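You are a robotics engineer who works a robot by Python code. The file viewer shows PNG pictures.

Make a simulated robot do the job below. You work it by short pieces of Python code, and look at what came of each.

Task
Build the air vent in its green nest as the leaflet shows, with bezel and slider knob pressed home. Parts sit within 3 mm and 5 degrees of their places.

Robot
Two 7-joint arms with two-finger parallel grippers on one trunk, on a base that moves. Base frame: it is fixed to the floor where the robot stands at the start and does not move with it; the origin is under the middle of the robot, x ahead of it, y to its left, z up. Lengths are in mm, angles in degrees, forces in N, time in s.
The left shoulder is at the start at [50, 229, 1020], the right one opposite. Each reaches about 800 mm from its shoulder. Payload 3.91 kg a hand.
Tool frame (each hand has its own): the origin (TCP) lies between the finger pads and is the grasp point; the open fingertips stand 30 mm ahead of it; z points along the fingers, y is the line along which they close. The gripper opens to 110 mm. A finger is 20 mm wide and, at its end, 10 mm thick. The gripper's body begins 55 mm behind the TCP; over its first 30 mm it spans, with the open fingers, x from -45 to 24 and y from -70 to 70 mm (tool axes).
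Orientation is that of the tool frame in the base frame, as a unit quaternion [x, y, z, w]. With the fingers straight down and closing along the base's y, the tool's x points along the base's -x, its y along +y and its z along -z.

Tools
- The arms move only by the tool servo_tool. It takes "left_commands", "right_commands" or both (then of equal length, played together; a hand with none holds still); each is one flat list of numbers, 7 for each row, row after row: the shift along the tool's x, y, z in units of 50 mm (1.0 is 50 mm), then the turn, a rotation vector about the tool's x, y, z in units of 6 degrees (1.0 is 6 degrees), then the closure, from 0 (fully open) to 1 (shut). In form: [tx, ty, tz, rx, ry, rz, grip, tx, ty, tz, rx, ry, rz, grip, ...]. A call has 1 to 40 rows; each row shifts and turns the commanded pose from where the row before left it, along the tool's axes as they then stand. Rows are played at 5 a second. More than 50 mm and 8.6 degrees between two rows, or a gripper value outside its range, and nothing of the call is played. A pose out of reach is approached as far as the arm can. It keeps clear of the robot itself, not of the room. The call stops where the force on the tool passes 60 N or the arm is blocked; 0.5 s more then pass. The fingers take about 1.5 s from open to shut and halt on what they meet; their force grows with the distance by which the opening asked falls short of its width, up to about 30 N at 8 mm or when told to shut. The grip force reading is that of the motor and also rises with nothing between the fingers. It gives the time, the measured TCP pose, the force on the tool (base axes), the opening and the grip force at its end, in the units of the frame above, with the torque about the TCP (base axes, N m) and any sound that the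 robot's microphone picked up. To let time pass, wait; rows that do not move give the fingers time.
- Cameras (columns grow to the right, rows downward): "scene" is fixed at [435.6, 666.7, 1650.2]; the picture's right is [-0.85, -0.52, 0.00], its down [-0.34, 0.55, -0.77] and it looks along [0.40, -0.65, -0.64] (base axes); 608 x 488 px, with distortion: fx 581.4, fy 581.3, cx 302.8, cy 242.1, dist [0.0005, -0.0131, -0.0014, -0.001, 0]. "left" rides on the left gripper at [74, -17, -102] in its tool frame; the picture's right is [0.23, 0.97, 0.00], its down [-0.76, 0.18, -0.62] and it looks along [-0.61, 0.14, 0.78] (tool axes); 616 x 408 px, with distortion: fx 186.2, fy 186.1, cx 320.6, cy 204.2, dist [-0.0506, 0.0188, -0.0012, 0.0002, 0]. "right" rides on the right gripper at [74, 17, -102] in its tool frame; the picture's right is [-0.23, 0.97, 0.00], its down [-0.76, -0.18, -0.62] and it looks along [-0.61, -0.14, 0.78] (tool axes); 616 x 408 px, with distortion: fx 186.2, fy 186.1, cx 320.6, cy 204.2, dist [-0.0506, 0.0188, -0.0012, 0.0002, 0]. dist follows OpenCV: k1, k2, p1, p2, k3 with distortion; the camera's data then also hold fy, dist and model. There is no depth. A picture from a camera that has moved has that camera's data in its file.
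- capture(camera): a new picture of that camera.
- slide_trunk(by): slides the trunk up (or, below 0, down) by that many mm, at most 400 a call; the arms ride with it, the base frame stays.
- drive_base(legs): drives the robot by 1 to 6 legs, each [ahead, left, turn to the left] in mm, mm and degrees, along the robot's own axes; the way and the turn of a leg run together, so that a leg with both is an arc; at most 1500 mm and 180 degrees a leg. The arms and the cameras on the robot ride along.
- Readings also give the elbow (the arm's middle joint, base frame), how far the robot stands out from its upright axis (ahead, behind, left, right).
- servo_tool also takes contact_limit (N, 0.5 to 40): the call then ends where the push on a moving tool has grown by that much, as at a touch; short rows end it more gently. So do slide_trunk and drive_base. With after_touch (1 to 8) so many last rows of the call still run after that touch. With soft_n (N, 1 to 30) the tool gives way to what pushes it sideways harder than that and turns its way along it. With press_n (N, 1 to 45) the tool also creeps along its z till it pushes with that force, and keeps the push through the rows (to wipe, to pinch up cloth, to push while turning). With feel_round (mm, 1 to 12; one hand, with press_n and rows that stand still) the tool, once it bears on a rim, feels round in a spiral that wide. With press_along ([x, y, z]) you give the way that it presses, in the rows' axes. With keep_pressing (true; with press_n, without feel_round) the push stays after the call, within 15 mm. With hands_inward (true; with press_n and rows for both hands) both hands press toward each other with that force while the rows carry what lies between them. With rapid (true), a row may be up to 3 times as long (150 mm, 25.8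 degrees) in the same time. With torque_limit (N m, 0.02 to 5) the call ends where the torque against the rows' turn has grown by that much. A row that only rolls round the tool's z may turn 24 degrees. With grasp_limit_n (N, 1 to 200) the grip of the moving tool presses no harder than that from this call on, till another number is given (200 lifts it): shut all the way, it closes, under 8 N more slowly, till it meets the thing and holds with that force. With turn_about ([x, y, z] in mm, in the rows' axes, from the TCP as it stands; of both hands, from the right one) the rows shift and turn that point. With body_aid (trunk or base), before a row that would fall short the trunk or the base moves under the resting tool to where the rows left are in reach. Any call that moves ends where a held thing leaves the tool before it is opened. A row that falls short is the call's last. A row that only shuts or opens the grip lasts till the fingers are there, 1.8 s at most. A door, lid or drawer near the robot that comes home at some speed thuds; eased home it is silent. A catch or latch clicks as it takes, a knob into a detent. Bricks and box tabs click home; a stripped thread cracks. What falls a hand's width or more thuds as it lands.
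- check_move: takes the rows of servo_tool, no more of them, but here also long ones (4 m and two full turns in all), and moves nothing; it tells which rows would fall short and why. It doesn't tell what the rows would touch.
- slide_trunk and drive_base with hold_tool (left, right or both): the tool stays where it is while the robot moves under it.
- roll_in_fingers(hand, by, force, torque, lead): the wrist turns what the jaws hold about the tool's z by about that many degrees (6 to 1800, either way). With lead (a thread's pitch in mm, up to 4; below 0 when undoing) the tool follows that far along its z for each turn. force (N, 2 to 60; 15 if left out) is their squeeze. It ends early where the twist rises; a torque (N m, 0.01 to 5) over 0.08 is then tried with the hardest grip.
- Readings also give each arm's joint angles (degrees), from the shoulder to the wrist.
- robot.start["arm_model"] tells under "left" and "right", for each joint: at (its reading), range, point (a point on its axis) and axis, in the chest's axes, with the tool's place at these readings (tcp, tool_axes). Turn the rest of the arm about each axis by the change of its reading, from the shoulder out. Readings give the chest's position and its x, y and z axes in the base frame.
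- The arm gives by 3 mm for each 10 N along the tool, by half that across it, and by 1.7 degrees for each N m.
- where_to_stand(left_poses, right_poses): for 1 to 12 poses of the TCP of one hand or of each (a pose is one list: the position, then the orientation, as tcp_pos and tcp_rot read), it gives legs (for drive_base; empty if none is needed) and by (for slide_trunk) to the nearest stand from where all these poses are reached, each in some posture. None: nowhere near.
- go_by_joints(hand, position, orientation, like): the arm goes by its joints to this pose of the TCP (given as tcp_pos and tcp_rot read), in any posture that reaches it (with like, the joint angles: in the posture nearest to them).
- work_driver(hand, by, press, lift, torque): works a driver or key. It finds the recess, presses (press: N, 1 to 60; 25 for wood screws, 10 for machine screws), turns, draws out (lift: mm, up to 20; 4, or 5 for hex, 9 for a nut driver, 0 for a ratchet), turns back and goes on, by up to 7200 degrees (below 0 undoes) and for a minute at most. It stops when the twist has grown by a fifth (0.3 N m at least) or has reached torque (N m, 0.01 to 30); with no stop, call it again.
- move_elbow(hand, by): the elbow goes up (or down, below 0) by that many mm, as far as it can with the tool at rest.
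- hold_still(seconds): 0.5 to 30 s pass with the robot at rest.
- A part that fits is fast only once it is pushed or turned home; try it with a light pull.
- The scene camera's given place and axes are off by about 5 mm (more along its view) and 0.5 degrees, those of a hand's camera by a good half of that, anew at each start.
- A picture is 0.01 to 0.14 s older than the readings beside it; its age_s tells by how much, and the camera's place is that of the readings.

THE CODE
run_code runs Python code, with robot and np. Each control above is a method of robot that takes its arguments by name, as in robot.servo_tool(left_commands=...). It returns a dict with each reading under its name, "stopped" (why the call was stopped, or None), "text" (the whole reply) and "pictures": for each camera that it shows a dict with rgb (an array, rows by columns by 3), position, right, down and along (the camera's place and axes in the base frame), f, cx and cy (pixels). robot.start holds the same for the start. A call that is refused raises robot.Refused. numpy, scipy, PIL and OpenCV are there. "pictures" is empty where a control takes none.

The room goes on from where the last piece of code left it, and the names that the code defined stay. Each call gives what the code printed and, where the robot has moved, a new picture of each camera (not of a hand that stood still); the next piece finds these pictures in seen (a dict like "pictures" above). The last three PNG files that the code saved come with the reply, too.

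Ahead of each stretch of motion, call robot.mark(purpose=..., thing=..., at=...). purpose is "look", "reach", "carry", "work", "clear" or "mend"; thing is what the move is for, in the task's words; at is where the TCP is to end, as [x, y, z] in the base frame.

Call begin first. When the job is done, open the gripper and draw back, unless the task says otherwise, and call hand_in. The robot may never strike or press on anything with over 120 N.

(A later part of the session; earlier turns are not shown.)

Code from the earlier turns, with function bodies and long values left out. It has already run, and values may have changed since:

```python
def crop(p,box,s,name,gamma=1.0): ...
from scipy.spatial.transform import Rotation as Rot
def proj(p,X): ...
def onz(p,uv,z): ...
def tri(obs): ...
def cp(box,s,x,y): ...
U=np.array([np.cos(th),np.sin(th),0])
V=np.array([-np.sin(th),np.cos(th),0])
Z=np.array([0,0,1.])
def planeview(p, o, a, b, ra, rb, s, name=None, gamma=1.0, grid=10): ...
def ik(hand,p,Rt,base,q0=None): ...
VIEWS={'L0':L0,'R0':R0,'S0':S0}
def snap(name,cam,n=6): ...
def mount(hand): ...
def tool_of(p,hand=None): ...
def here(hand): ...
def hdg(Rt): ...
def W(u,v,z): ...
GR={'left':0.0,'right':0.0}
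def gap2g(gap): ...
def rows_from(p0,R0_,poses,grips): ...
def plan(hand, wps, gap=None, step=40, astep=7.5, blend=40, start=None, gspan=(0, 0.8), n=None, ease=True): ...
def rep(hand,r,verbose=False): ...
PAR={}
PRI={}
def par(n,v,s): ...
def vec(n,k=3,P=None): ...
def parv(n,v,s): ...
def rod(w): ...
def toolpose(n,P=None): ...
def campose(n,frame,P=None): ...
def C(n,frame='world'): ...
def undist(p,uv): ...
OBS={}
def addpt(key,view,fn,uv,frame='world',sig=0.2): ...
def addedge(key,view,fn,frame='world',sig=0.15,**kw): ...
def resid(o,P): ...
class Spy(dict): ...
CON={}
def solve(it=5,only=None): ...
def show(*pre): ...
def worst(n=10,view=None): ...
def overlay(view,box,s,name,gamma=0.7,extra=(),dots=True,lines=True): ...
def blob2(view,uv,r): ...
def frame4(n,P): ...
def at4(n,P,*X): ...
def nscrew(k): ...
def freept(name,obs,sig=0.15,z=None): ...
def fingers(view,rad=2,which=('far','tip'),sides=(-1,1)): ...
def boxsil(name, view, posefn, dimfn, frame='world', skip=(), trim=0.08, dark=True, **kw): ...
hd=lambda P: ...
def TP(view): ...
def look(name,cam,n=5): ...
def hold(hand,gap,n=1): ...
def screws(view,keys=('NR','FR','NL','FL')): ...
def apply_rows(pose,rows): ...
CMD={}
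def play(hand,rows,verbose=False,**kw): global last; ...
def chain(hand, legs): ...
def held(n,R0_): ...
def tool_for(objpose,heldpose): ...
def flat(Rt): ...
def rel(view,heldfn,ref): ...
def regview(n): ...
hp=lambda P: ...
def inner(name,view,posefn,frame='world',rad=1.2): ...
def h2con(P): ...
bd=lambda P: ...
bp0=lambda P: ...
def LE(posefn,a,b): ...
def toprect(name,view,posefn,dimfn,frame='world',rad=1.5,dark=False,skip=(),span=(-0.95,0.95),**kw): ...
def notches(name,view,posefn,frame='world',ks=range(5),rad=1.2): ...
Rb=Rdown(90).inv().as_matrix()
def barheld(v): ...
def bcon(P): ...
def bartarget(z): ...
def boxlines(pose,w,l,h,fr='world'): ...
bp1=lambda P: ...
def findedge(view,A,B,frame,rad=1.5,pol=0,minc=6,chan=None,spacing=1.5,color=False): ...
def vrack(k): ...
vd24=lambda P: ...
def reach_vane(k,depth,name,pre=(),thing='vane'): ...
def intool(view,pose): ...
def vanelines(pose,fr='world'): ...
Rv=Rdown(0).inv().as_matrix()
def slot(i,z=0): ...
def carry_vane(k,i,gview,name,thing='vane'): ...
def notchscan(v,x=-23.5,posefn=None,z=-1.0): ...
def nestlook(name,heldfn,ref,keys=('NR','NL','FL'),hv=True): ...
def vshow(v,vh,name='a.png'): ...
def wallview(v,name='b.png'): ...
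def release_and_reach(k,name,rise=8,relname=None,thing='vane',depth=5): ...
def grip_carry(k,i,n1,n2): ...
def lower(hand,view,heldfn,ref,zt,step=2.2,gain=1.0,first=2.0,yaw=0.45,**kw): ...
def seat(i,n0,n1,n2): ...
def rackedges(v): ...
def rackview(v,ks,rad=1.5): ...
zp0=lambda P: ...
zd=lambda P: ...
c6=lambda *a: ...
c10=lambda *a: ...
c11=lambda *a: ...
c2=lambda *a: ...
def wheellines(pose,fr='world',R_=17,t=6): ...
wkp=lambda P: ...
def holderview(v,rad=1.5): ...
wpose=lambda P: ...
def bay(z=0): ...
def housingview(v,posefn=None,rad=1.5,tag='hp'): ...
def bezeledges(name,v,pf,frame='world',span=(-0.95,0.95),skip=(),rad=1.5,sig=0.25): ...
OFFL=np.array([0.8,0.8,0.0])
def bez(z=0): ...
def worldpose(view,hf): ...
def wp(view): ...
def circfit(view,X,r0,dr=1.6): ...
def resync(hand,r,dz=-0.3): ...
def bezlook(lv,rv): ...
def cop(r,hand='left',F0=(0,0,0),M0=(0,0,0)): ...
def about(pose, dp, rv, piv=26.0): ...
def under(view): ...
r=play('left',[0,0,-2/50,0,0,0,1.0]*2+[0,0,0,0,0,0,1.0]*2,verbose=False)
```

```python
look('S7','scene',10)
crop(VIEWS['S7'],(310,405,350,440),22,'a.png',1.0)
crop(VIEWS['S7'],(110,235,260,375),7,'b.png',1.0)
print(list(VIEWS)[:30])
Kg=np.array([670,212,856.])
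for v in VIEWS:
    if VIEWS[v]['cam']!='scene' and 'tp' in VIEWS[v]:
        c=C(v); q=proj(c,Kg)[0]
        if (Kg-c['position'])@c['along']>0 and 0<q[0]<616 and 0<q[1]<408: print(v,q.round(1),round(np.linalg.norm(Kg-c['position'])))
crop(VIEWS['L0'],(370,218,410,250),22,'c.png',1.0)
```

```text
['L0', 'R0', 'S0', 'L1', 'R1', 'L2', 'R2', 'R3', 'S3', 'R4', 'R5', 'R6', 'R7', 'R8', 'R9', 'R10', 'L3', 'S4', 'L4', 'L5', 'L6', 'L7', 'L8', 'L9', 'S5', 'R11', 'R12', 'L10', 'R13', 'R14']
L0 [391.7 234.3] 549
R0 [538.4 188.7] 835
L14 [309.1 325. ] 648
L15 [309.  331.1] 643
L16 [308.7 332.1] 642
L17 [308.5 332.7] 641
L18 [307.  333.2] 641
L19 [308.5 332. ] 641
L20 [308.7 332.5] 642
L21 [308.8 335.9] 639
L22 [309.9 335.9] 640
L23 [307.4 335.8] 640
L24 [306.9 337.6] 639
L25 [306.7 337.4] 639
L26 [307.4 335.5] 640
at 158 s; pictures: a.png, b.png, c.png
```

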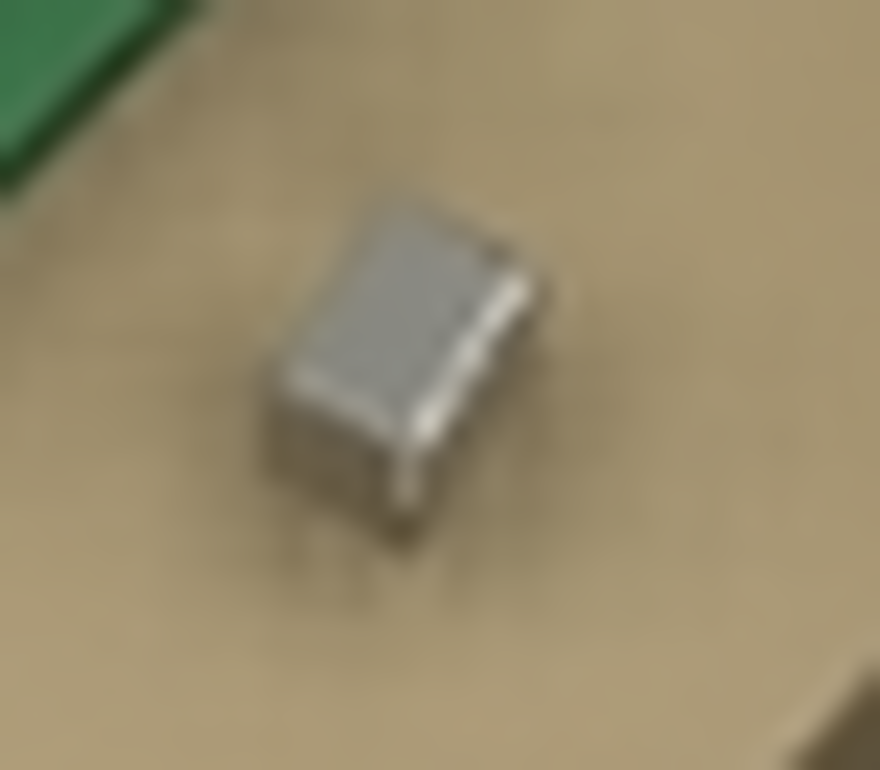

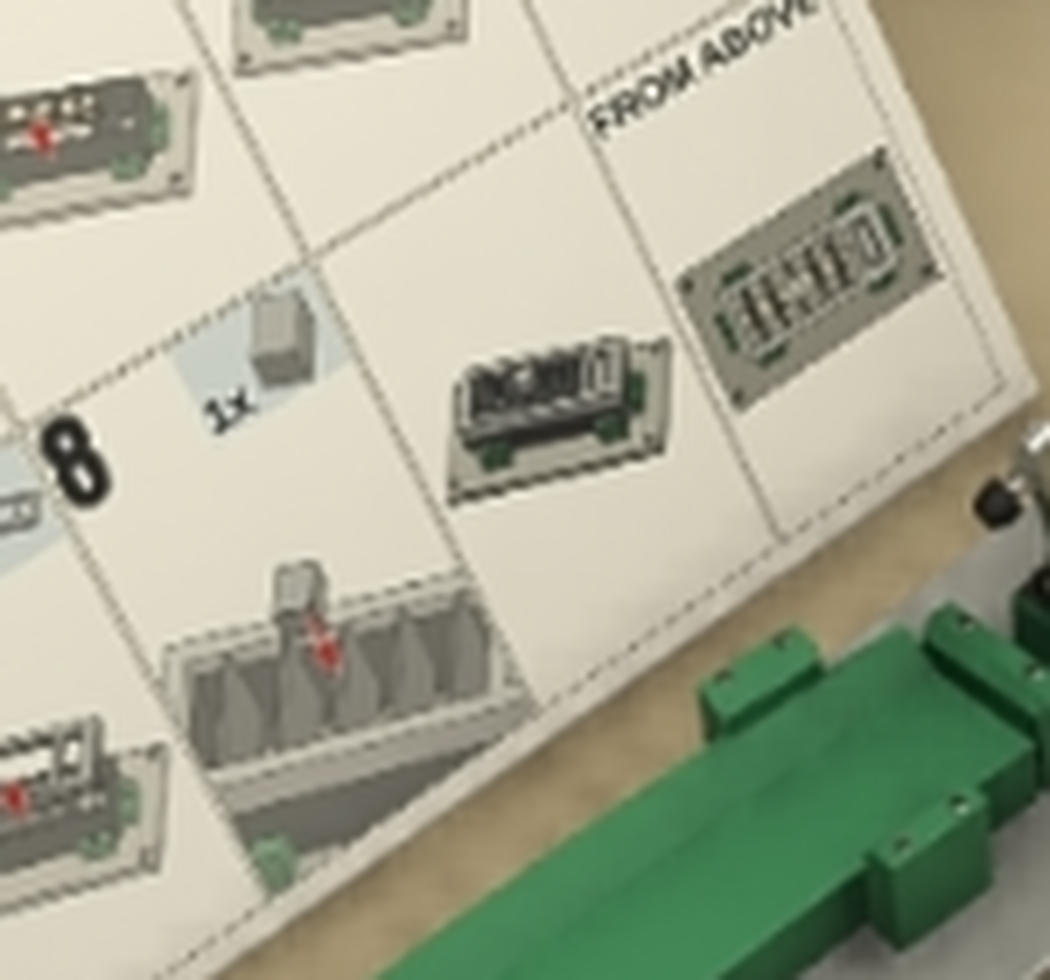

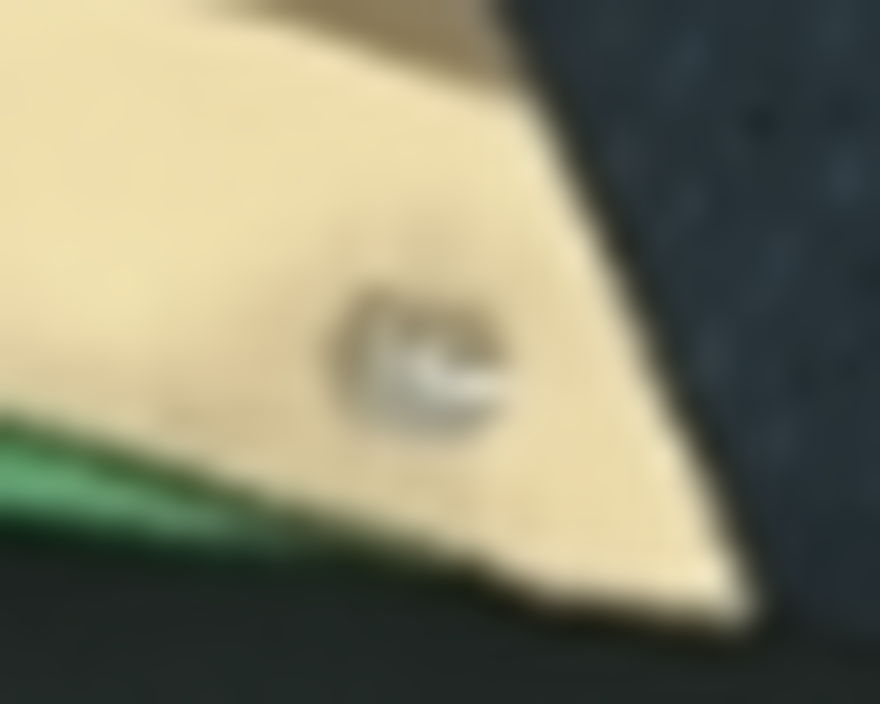

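```python
box=(310,405,350,440); cS=C('S7')
tops=[(398,183),(548,275),(415,455),(268,372)]
for zt in(861,863):
    Q=np.array([onz(cS,cp(box,22,*t),zt) for t in tops]); print(zt,Q.round(1),Q.mean(0))
    for i in range(4):
        d=Q[(i+1)%4]-Q[i]; print(round(np.linalg.norm(d),1),round(np.degrees(np.arctan2(d[1],d[0])),1))
print(onz(cS,cp(box,22,403,552),848.6),onz(cS,cp(box,22,265,465),848.6))
print(onz(C('L0'),cp((370,218,410,250),22,422,365),855))
print(tri([(cS,cp(box,22,403,368)),(C('L0'),cp((370,218,410,250),22,422,365))]))
planeview(cS,W(0,0,855),-V,-U,(-480,-100),(-900,-540),3,'a.png',grid=20);
```

```text
861 [[676.5 193.7 861. ]
 [663.8 194.6 861. ]
 [664.7 212.  861. ]
 [676.7 211.7 861. ]] [670.39 203.01 861.  ]
12.7 175.7
17.4 87.1
12.0 -1.6
18.0 -90.6
863 [[675.9 194.9 863. ]
 [663.2 195.8 863. ]
 [664.1 213.2 863. ]
 [676.1 212.8 863. ]] [669.81 204.18 863.  ]
12.7 175.7
17.4 87.1
12.0 -1.6
18.0 -90.6
[665.11 212.06 848.6 ] [676.81 211.16 848.6 ]
[672.24 204.33 855.  ]
(array([670.57, 203.41, 856.2 ]), [array([-0.13, -0.25]), array([ 0.09, -0.12])])
at 158 s; pictures: a.png
```

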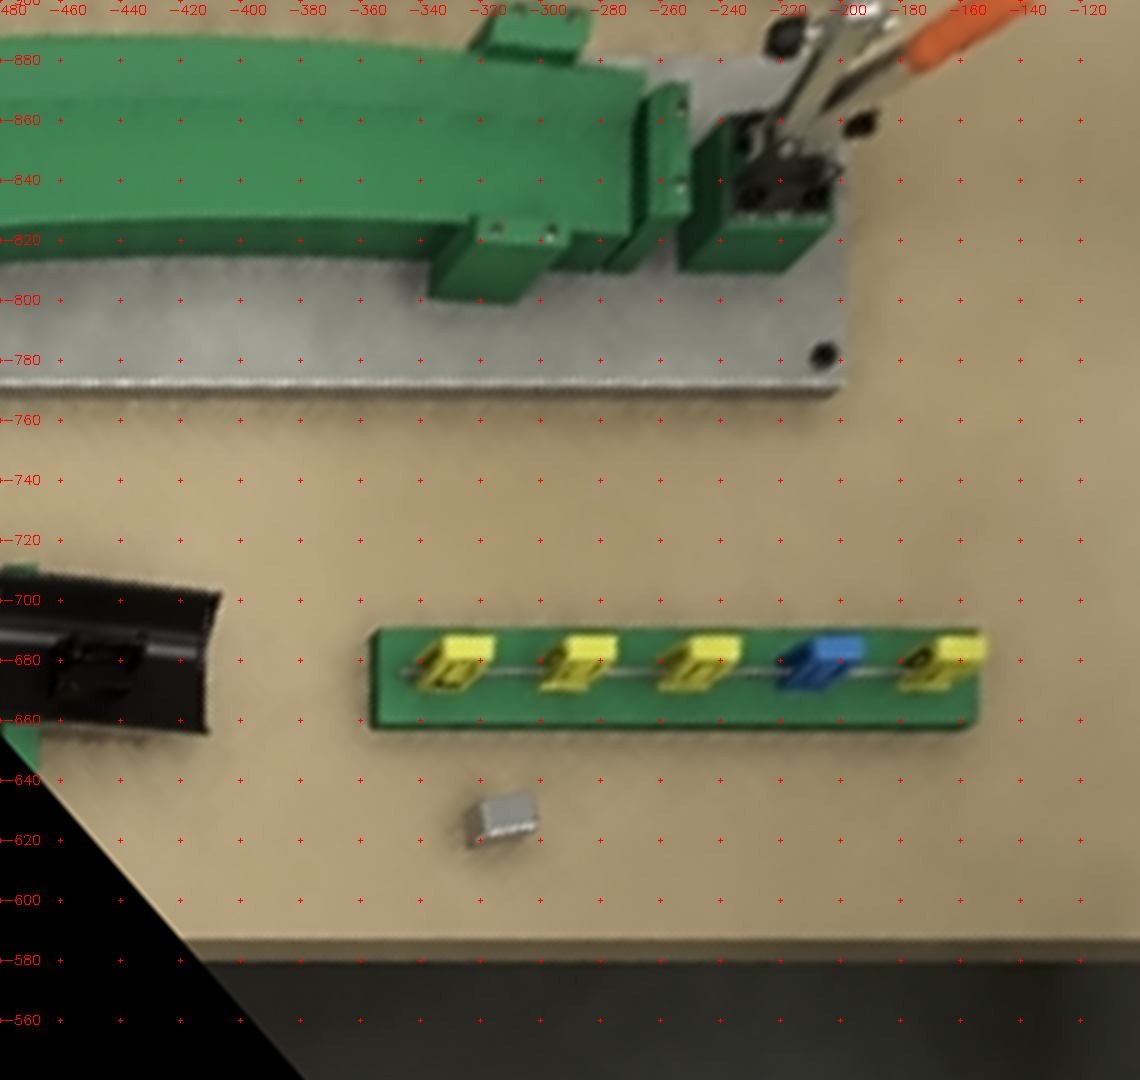

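```python
KN=np.array([670.5,203.2,861.2])
P0=CMD['left']; PS=(P0[0]-Z*4.0,P0[1])
CMD['left']=PS; g=GR['left']; GR['left']=gap2g(72)
hov=np.r_[KN[:2]-OFFL[:2],912.0]
go=lambda:chain('left',[([(PS[0]+Z*16,PS[1])],dict(n=2,ease=False)),([(PS[0]+Z*60,PS[1]),(hov+Z*60-V*30,88.2),(hov+Z*14,88.2)],dict(step=45,blend=40,gap=26,gspan=(0.2,0.75))),([(hov,88.2)],dict(n=2,ease=False))])
rows=go()
CMD['left']=P0; GR['left']=g
print(len(rows)//7)
print(robot.check_move(left_commands=[float(x) for x in [0,0,4/50,0,0,0,1]+rows+[0,0,31/50,0,0,0,1]])['text'])
```

```text
19
every row is in reach
at 158 s; pictures: scene
```

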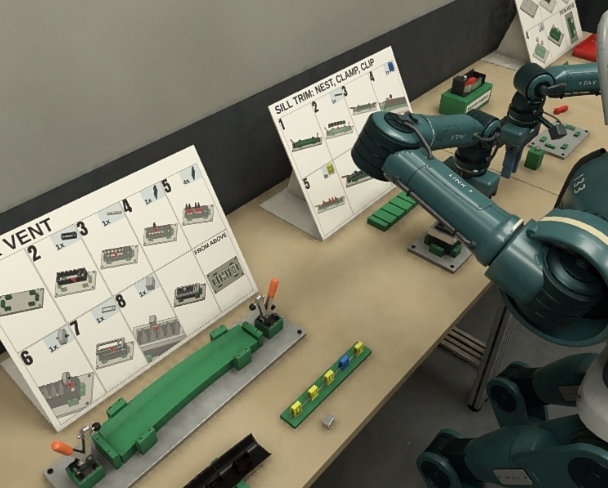

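```python
robot.mark(purpose="work",thing="bezel",at=[float(x) for x in PS[0]])
r=play('left',[0,0,2.0/50,0,0,0,1.0]*2)
robot.mark(purpose="clear",thing="bezel",at=[float(x) for x in PS[0]+Z*16])
r=play('left',hold('left',74))
assert r['left_finger_gap']>68
robot.mark(purpose="reach",thing="slider knob",at=[float(KN[0]),float(KN[1]),881.6])
r=play('left',go())
look('L27','left'); look('R58','right'); look('S8','scene')
Rk=Rot.from_euler('z',88.2,degrees=True).as_matrix()
overlay('L27',(240,60,420,240),6,'a.png',gamma=1,extra=boxlines((KN,Rk),9,6,12.5))
print(screws('R58',('NR','FR'))); solve(4,only=('vt_R58','vr_R58'))
overlay('R58',(380,0,616,220),4,'b.png',extra=boxlines(hp(PAR),25,70,39.3)[4:]+boxlines(bez(7),28.7,73.6,0));
```

```text
left t 158.3 camtool [ 662.28 -330.8   923.61] uvz [ 708.55 -214.48  923.61] hdg [80.45  0.13 -0.05] | tcp [663.0, -331.9, 923.0] F [0.3, -0.4, -0.5] M [-0.05, 0.0, 0.0] gap 57.2 30.1 q [106.4, 5.7, -106.2, 102.1, -76.5, 72.7, 7.8] chestz 1116.1 STOP None ["left joints allow a turn about the tool's z of: [180.0, -200.0]"]
   cmd [ 662.3  -331.58  922.72] [80.43  0.19 -0.1 ]
left t 159.1 camtool [ 662.26 -330.86  923.37] uvz [ 708.54 -214.55  923.37] hdg [80.46  0.17 -0.05] | tcp [663.0, -332.0, 922.7] F [0.4, 0.7, -0.3] M [-0.02, -0.01, -0.03] gap 74.3 0.0 q [106.4, 5.7, -106.3, 102.2, -76.6, 72.6, 7.8] chestz 1116.1 STOP None ["left joints allow a turn about the tool's z of: [180.0, -200.0]"]
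   cmd [ 662.3  -331.58  922.72] [80.43  0.19 -0.1 ]
left t 163.3 camtool [672.8  201.64 914.62] uvz [629.21 312.11 914.62] hdg [87.76 -0.16  0.04] | tcp [672.1, 202.2, 913.1] F [0.0, -0.4, 0.3] M [0.01, -0.05, -0.03] gap 27.8 0.0 q [103.0, 117.2, -101.0, 129.3, -94.4, 94.2, -64.5] chestz 1115.6 STOP None ["left joints allow a turn about the tool's z of: [100.0, -230.0]"]
   cmd [669.7 202.4 912. ] [88.2  0.   0. ]
[('NR', array([-0.4, -0.2])), ('FR', array([-0.6, -0.2]))]
at 163 s; pictures: scene, left, a.png, b.png
```

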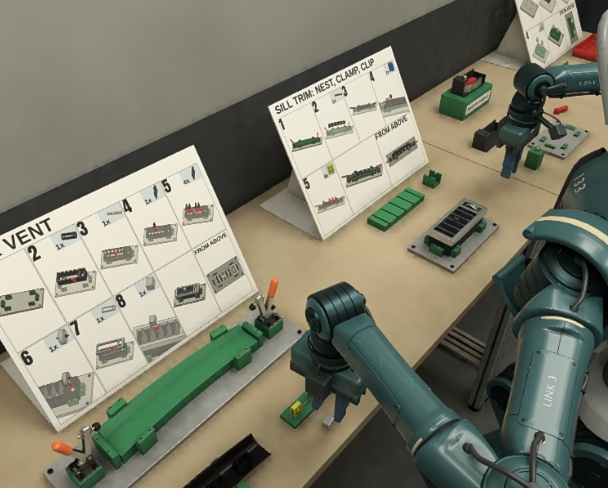

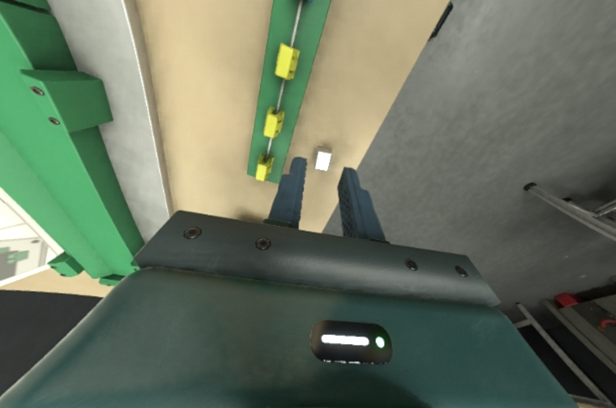

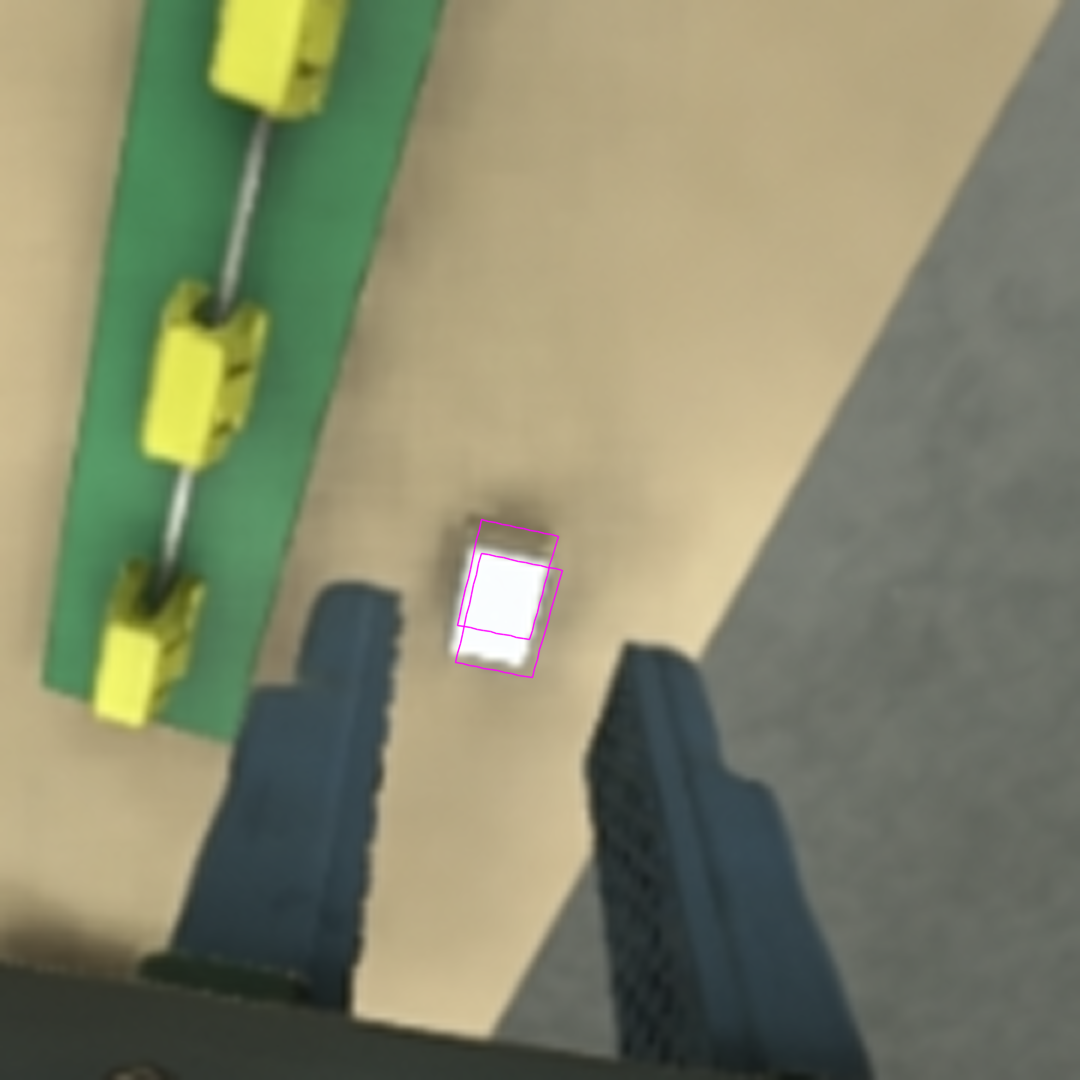

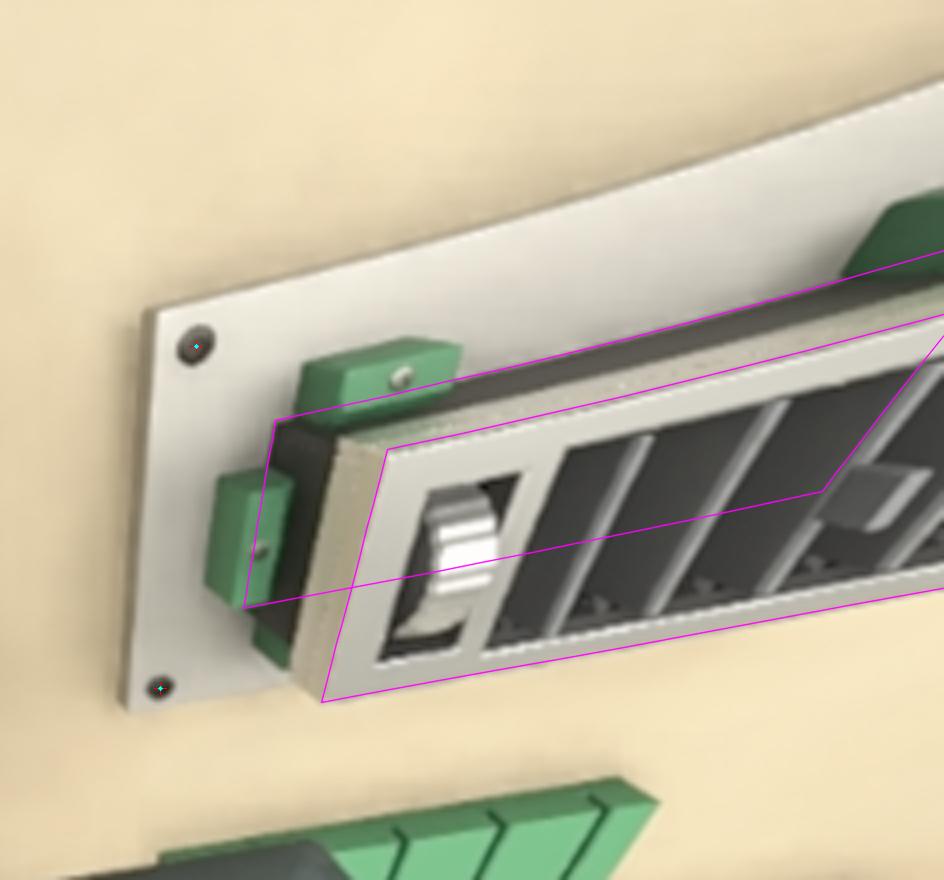

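```python
print(Rv, Rb)
print(VIEWS['L27']['tp'],here('left')[0],hdg(here('left')[1]))
parv('k0_',[672.0,202.0,861.2,89.5],[3,3,0.8,4]); kp=lambda P:frame4('k0_',P)
par('k_l',9,0.5); par('k_w',6,0.4); par('k_h',12.5,0.7)
CON['k0tab']=(lambda P:P['k0_2']-P['k_h']-P['tab'],0.2)
def knobedges(name,v,pf,frame='world',rad=1.8,keys='nfab'):
    E=lambda key,a,b:addedge(name+key,v,LE(pf,a,b),frame,rad=rad,color=True,minc=5,sig=0.25) if key in keys else None
    E('n',lambda P:(-P['k_l'],-3.8,0),lambda P:(-P['k_l'],3.8,0)); E('f',lambda P:(P['k_l'],-3.8,0),lambda P:(P['k_l'],3.8,0))
    E('a',lambda P:(-6.8,P['k_w'],0),lambda P:(6.8,P['k_w'],0)); E('b',lambda P:(-6.8,-P['k_w'],0),lambda P:(6.8,-P['k_w'],0))
for i in range(3):
    knobedges('k0','L27',kp); solve(4,only=('k0_','k_'))
show('k'); print(intool('L27',kp(PAR)))
overlay('L27',(300,135,350,185),18,'a.png',gamma=1.2,extra=boxlines(kp(PAR),PAR['k_l'],PAR['k_w'],PAR['k_h'])[4:]);
```

```text
[[-1.  0.  0.]
 [ 0.  1.  0.]
 [ 0.  0. -1.]] [[-0. -1. -0.]
 [-1.  0.  0.]
 [ 0.  0. -1.]]
[672.45 201.92 913.86] [672.8  201.64 914.62] [87.76 -0.16  0.04]
k0_0=672.13±0.11; k0_1=202.00±0.27; k0_2=861.14±0.53; k0_3=89.73±1.16; k_l=8.46±0.10; k_w=5.78±0.09; k_h=12.46±0.53
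[ 0.05  0.33 52.72]
at 163 s; pictures: a.png
```

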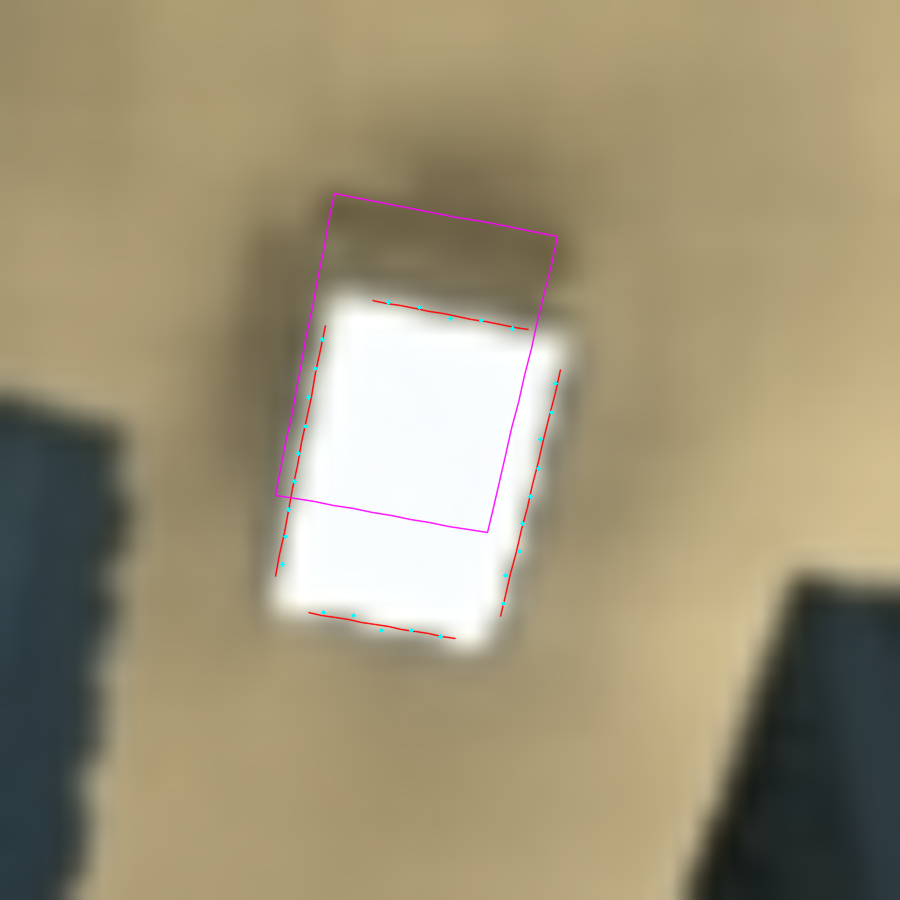

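```python
P0=CMD['left']; tg=np.array([P0[0][0]+0.7,P0[0][1]-0.2,881.6])
robot.mark(purpose="reach",thing="slider knob",at=[float(x) for x in tg])
r=play('left',chain('left',[([(tg,89.6)],dict(step=6))]),contact_limit=4)
if r['stopped']: resync('left',r)
look('L28','left')
for i in range(3): PRI[f'vt_L27_{i}']=(0.0,1.2)
for i in range(3):
    knobedges('k0','L28',kp,rad=3 if i==0 else 1.8); solve(4,only=('k0_','k_','vt_L27','vt_L28','vr_L28'))
show('k'); print(intool('L28',kp(PAR)),toolpose('L28')[0],toolpose('L27')[0])
overlay('L28',(280,130,380,220),10,'a.png',gamma=1.0,extra=boxlines(kp(PAR),PAR['k_l'],PAR['k_w'],PAR['k_h'])[4:]);
```

```text
left t 165.1 camtool [671.47 202.63 882.53] uvz [627.73 312.87 882.53] hdg [89.36 -0.17  0.02] | tcp [671.7, 202.0, 882.2] F [-0.5, -0.4, 0.0] M [-0.04, -0.02, 0.02] gap 27.8 0.0 q [100.4, 116.8, -106.1, 128.7, -98.1, 87.8, -62.7] chestz 1115.6 STOP None ["left joints allow a turn about the tool's z of: [110.0, -230.0]"]
   cmd [670.4 202.2 881.6] [89.6  0.   0. ]
k0_0=671.21±0.47; k0_1=202.69±0.61; k0_2=861.14±0.53; k0_3=89.57±0.77; k_l=8.41±0.08; k_w=5.71±0.07; k_h=12.45±0.53
[-0.45  0.55 21.29] [671.77 202.17 882.42] [671.53 202.64 913.79]
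at 165 s; pictures: scene, left, a.png
```

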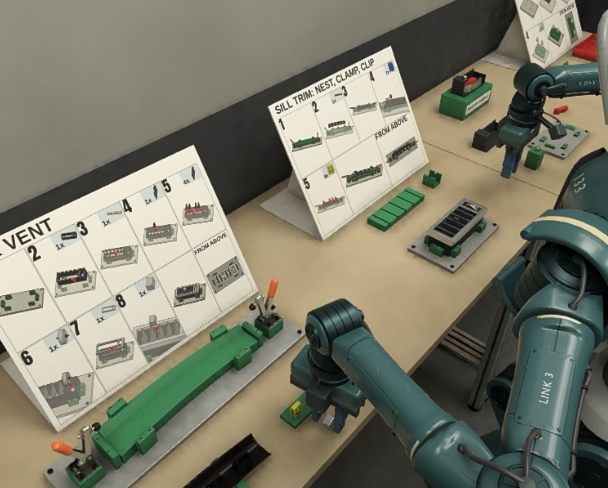

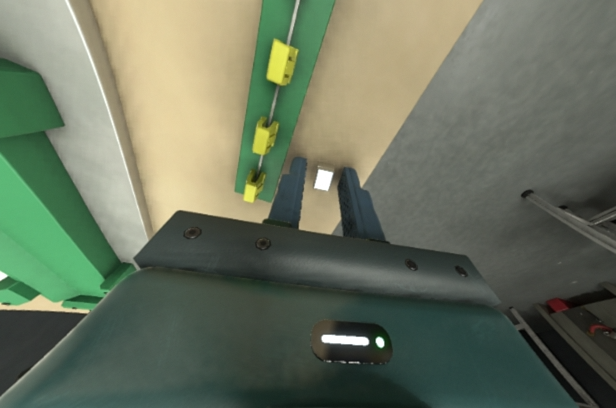

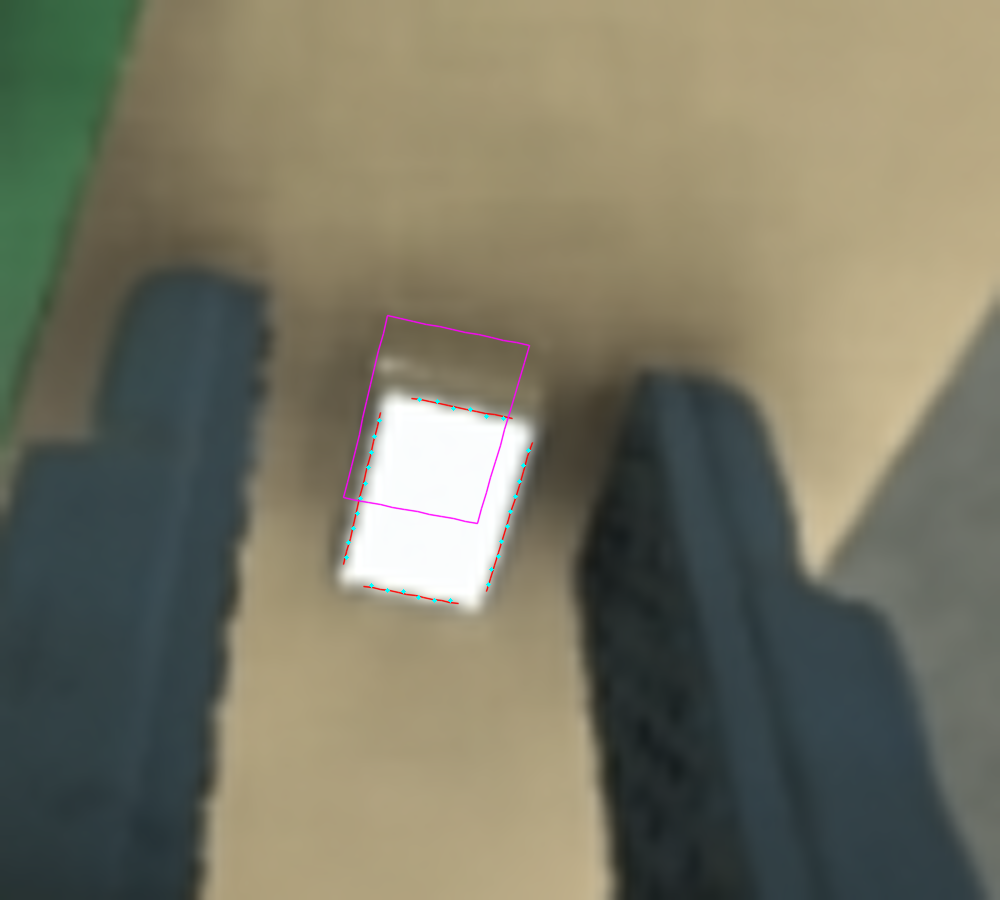

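```python
P0=CMD['left']; tg=P0[0]+np.array([-0.3,0.3,-0.6])
robot.mark(purpose="reach",thing="slider knob",at=[float(x) for x in tg])
rows=chain('left',[([(tg,89.7)],dict(n=2,gap=16,gspan=(0,1),ease=False))])+[0,0,0,0,0,0,1.0]
r=play('left',rows,grasp_limit_n=200)
look('L29','left')
parv('kh_t',[-0.1,0.1,PAR['k0_2']*-1+toolpose('L29')[0][2]],[1.5,0.5,0.6]); parv('kh_r',[0,0,0],[0.3,0.7,0.3]); kh=held('kh_',Rv)
for i in range(3):
    knobedges('kh','L29',kh,'tool',rad=2.2 if i==0 else 1.5); solve(4,only=('kh_',))
show('k')
overlay('L29',(280,130,380,220),10,'a.png',gamma=1.0,extra=boxlines(kh(PAR),PAR['k_l'],PAR['k_w'],PAR['k_h'],'tool')[4:]);
```

```text
left t 166.0 camtool [671.2  203.33 882.61] uvz [627.34 313.51 882.61] hdg [89.34 -0.17 -0.04] | tcp [672.2, 202.7, 883.2] F [-0.3, -0.2, -0.3] M [-0.01, 0.0, 0.0] gap 12.1 29.7 q [100.3, 117.0, -106.0, 128.7, -98.1, 87.8, -62.9] chestz 1115.6 STOP None ["left joints allow a turn about the tool's z of: [110.0, -230.0]"]
   cmd [670.1 202.5 881. ] [89.7  0.   0. ]
k0_0=671.21±0.47; k0_1=202.69±0.61; k0_2=861.14±0.53; k0_3=89.57±0.77; k_l=8.41±0.08; k_w=5.71±0.07; k_h=12.45±0.53; kh_t0=-0.82±0.32; kh_t1=0.20±0.12; kh_t2=21.80±0.52; kh_r0=0.01±0.30; kh_r1=-0.24±0.60; kh_r2=-0.07±0.29
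at 166 s; pictures: scene, left, a.png
```

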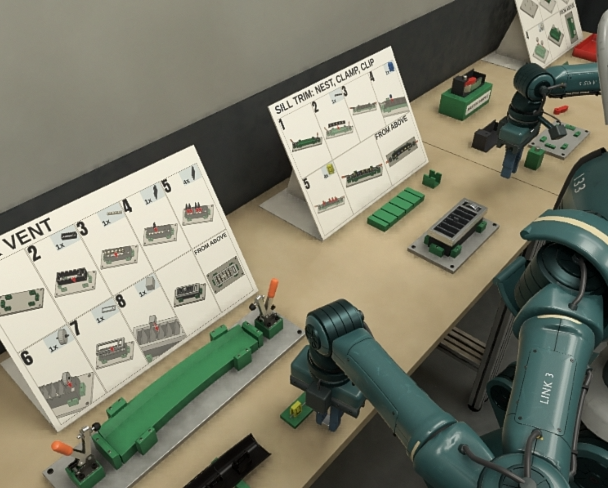

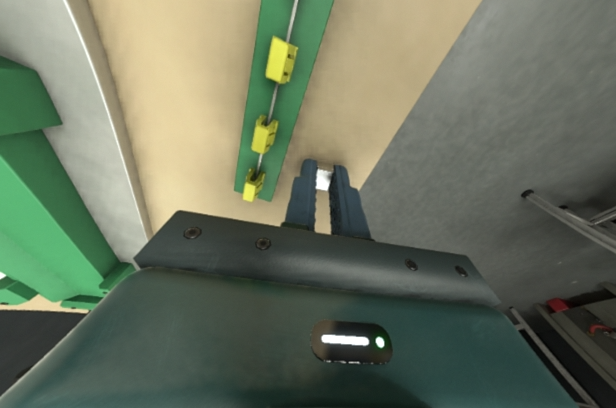

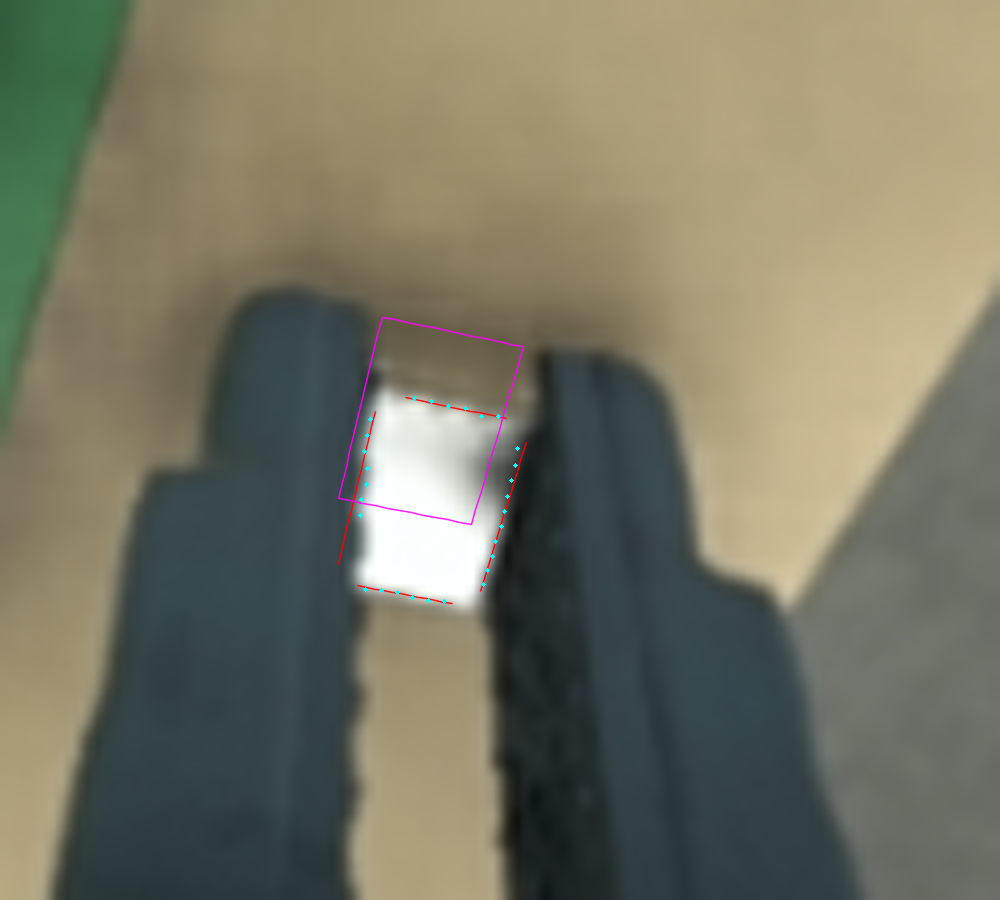

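```python
OBS.pop(('L29','kha'),None); PRI['kh_t1']=(0.2,0.15); solve(4,only=('kh_',)); show('kh')
oh,Rh_=hp(PAR); TAB=slot(0,15.0)[0]+Rh_[:,0]*1.0
print(tri([(C('R58'),cp((380,0,616,220),4,901,498)),(C('L25'),cp((200,0,480,260),4,474,815))]),TAB)
pt,Rt=tool_for((TAB+Z*(12.5+26),Rh_),kh(PAR)); print(pt)
pt=pt-OFFL
P0=CMD['left']
robot.mark(purpose="carry",thing="slider knob",at=[float(x) for x in pt-Z*33])
rows=chain('left',[([(P0[0]+Z*12,P0[1])],dict(n=1)),([(P0[0]+Z*75-V*15,84),(pt+Z*30+V*50,-9.8),(pt+Z*9,-9.8)],dict(step=45,blend=40,astep=8.0)),([(pt,-9.8)],dict(n=2,ease=False))])
ck=robot.check_move(left_commands=[float(x) for x in rows])['text']; print(len(rows)//7,ck)
assert ck.startswith('every row')
r=play('left',rows)
look('L30','left'); look('R59','right')
print(screws('L30',('NR','NL','FR','FL')))
overlay('L30',(200,40,460,240),4,'a.png',gamma=0.7,extra=boxlines((TAB,Rh_),5,1.5,0)+boxlines(bez(7),28.7,73.6,0)+boxlines(kh(PAR),9,6,12.5,'tool'));
```

```text
kh_t0=-0.65±0.32; kh_t1=0.30±0.11; kh_t2=21.49±0.53; kh_r0=0.00±0.30; kh_r1=-0.14±0.60; kh_r2=-0.05±0.30
(array([ 665.32, -317.54,  913.18]), [array([-0.39,  0.11]), array([0.06, 0.16])]) [ 666.06 -319.11  913.01]
[ 665.42 -319.3   973.  ]
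19 every row is in reach
left t 170.1 camtool [ 666.05 -318.95  973.34] uvz [ 710.27 -202.17  973.34] hdg [-9.75  0.32  0.14] | tcp [666.2, -319.3, 972.1] F [-0.2, 0.1, -0.3] M [0.01, 0.0, 0.01] gap 12.0 30.1 q [101.1, 10.3, -92.2, 103.3, -79.1, 87.4, -81.9] chestz 1114.2 STOP None ["left joints allow a turn about the tool's z of: [90.0, -300.0]"]
   cmd [ 664.62 -320.1   973.  ] [-9.8  0.   0. ]
[('NR', array([0.6, 0.6])), ('NL', array([0.6, 0.5]))]
at 170 s; pictures: scene, left, a.png
```

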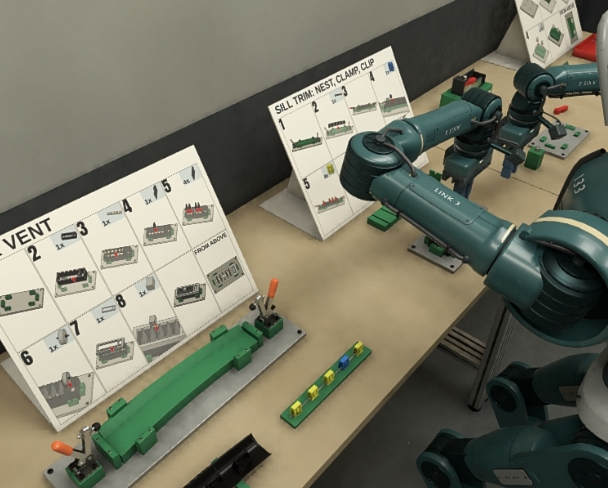

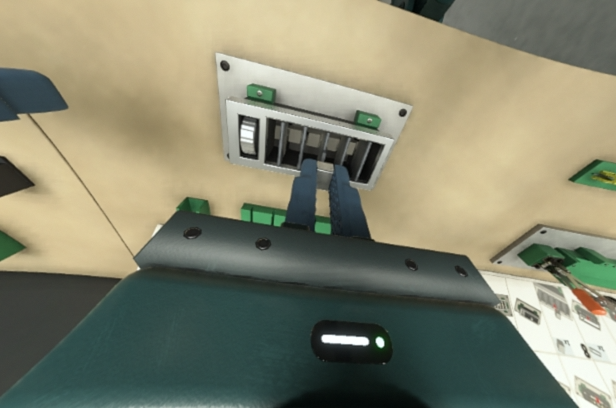

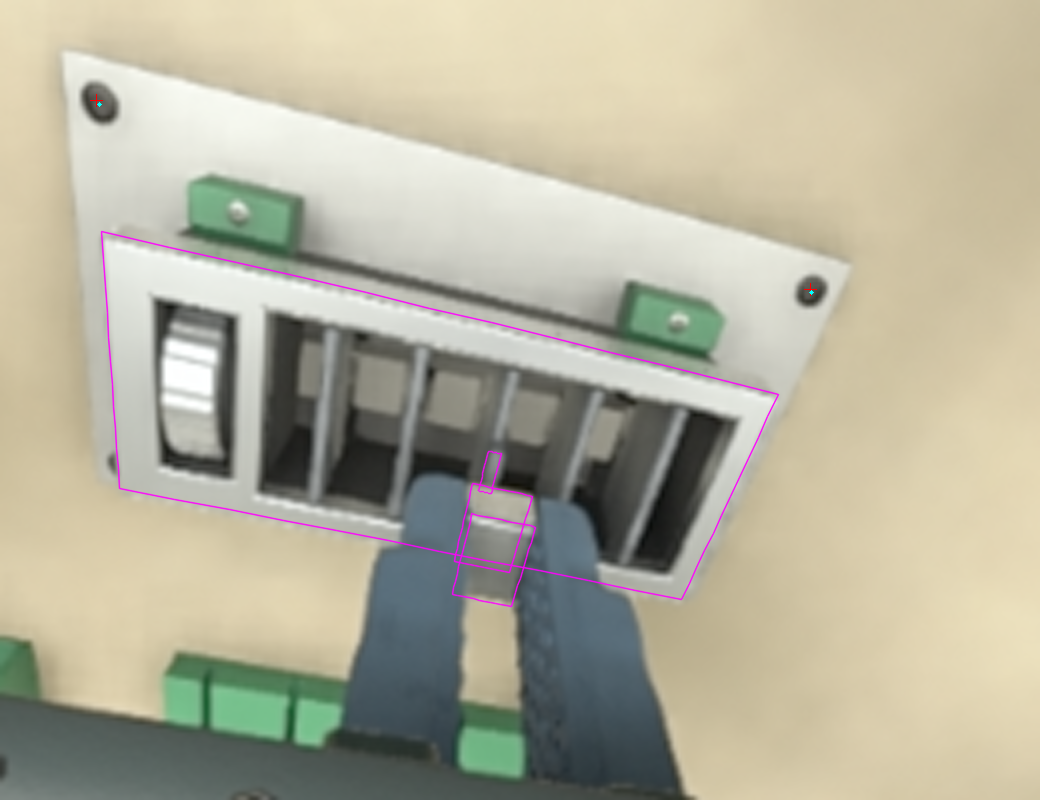

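```python
print(screws('R59',('NR','FR'))); solve(4,only=('vt_R59','vr_R59','vt_L30','vr_L30'))
o_=bez(7.3)[0]+0.4*U
parv('z1_',[o_[0],o_[1],o_[2],-9.7],[1,1,1,0.5]); zp=lambda P:frame4('z1_',P)
def seatedbezel(v,rad=1.5):
    E=lambda key,a,b:addedge('z1'+key,v,LE(zp,a,b),rad=rad,color=True,minc=5,sig=0.25)
    if v[0]=='L':
        E('ni',lambda P:(-P['z_wi'],-38,0),lambda P:(-P['z_wi'],64,0))
        E('ns',lambda P:(-P['z_ws'],-63,0),lambda P:(-P['z_ws'],-47,0))
        E('fs',lambda P:(P['z_ws'],-63,0),lambda P:(P['z_ws'],-47,0))
        E('fi',lambda P:(P['z_wi'],-39,0),lambda P:(P['z_wi'],-14,0))
        for k in'abcd': E(k,lambda P,k=k:(-17,P['z_'+k],0),lambda P,k=k:(17,P['z_'+k],0))
    else:
        E('ni',lambda P:(-P['z_wi'],-38,0),lambda P:(-P['z_wi'],10,0))
        E('b',lambda P:(-18,P['z_b'],0),lambda P:(18,P['z_b'],0))
for i in range(2):
    seatedbezel('L30'); solve(4,only=('z1_',))
parv('tb_',[TAB[0],TAB[1],TAB[2],-9.8],[1.5,1.5,1,0.5]); tp_=lambda P:frame4('tb_',P)
show('z1_')
overlay('L30',(305,125,355,200),14,'a.png',gamma=0.7,extra=boxlines(tp_(PAR),5,1.5,0),lines=False)
overlay('L30',(305,125,355,200),14,'b.png',gamma=0.7,lines=False)
overlay('R59',(566,95,616,145),18,'c.png',gamma=0.7,extra=boxlines(tp_(PAR),5,1.5,8),lines=False);
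```

```text
[('NR', array([-0.4, -0.2])), ('FR', array([-0.5, -0.2]))]
z1_0=663.15±0.12; z1_1=-332.50±0.08; z1_2=904.99±0.23; z1_3=-9.75±0.12
at 170 s; pictures: a.png, b.png, c.png
```

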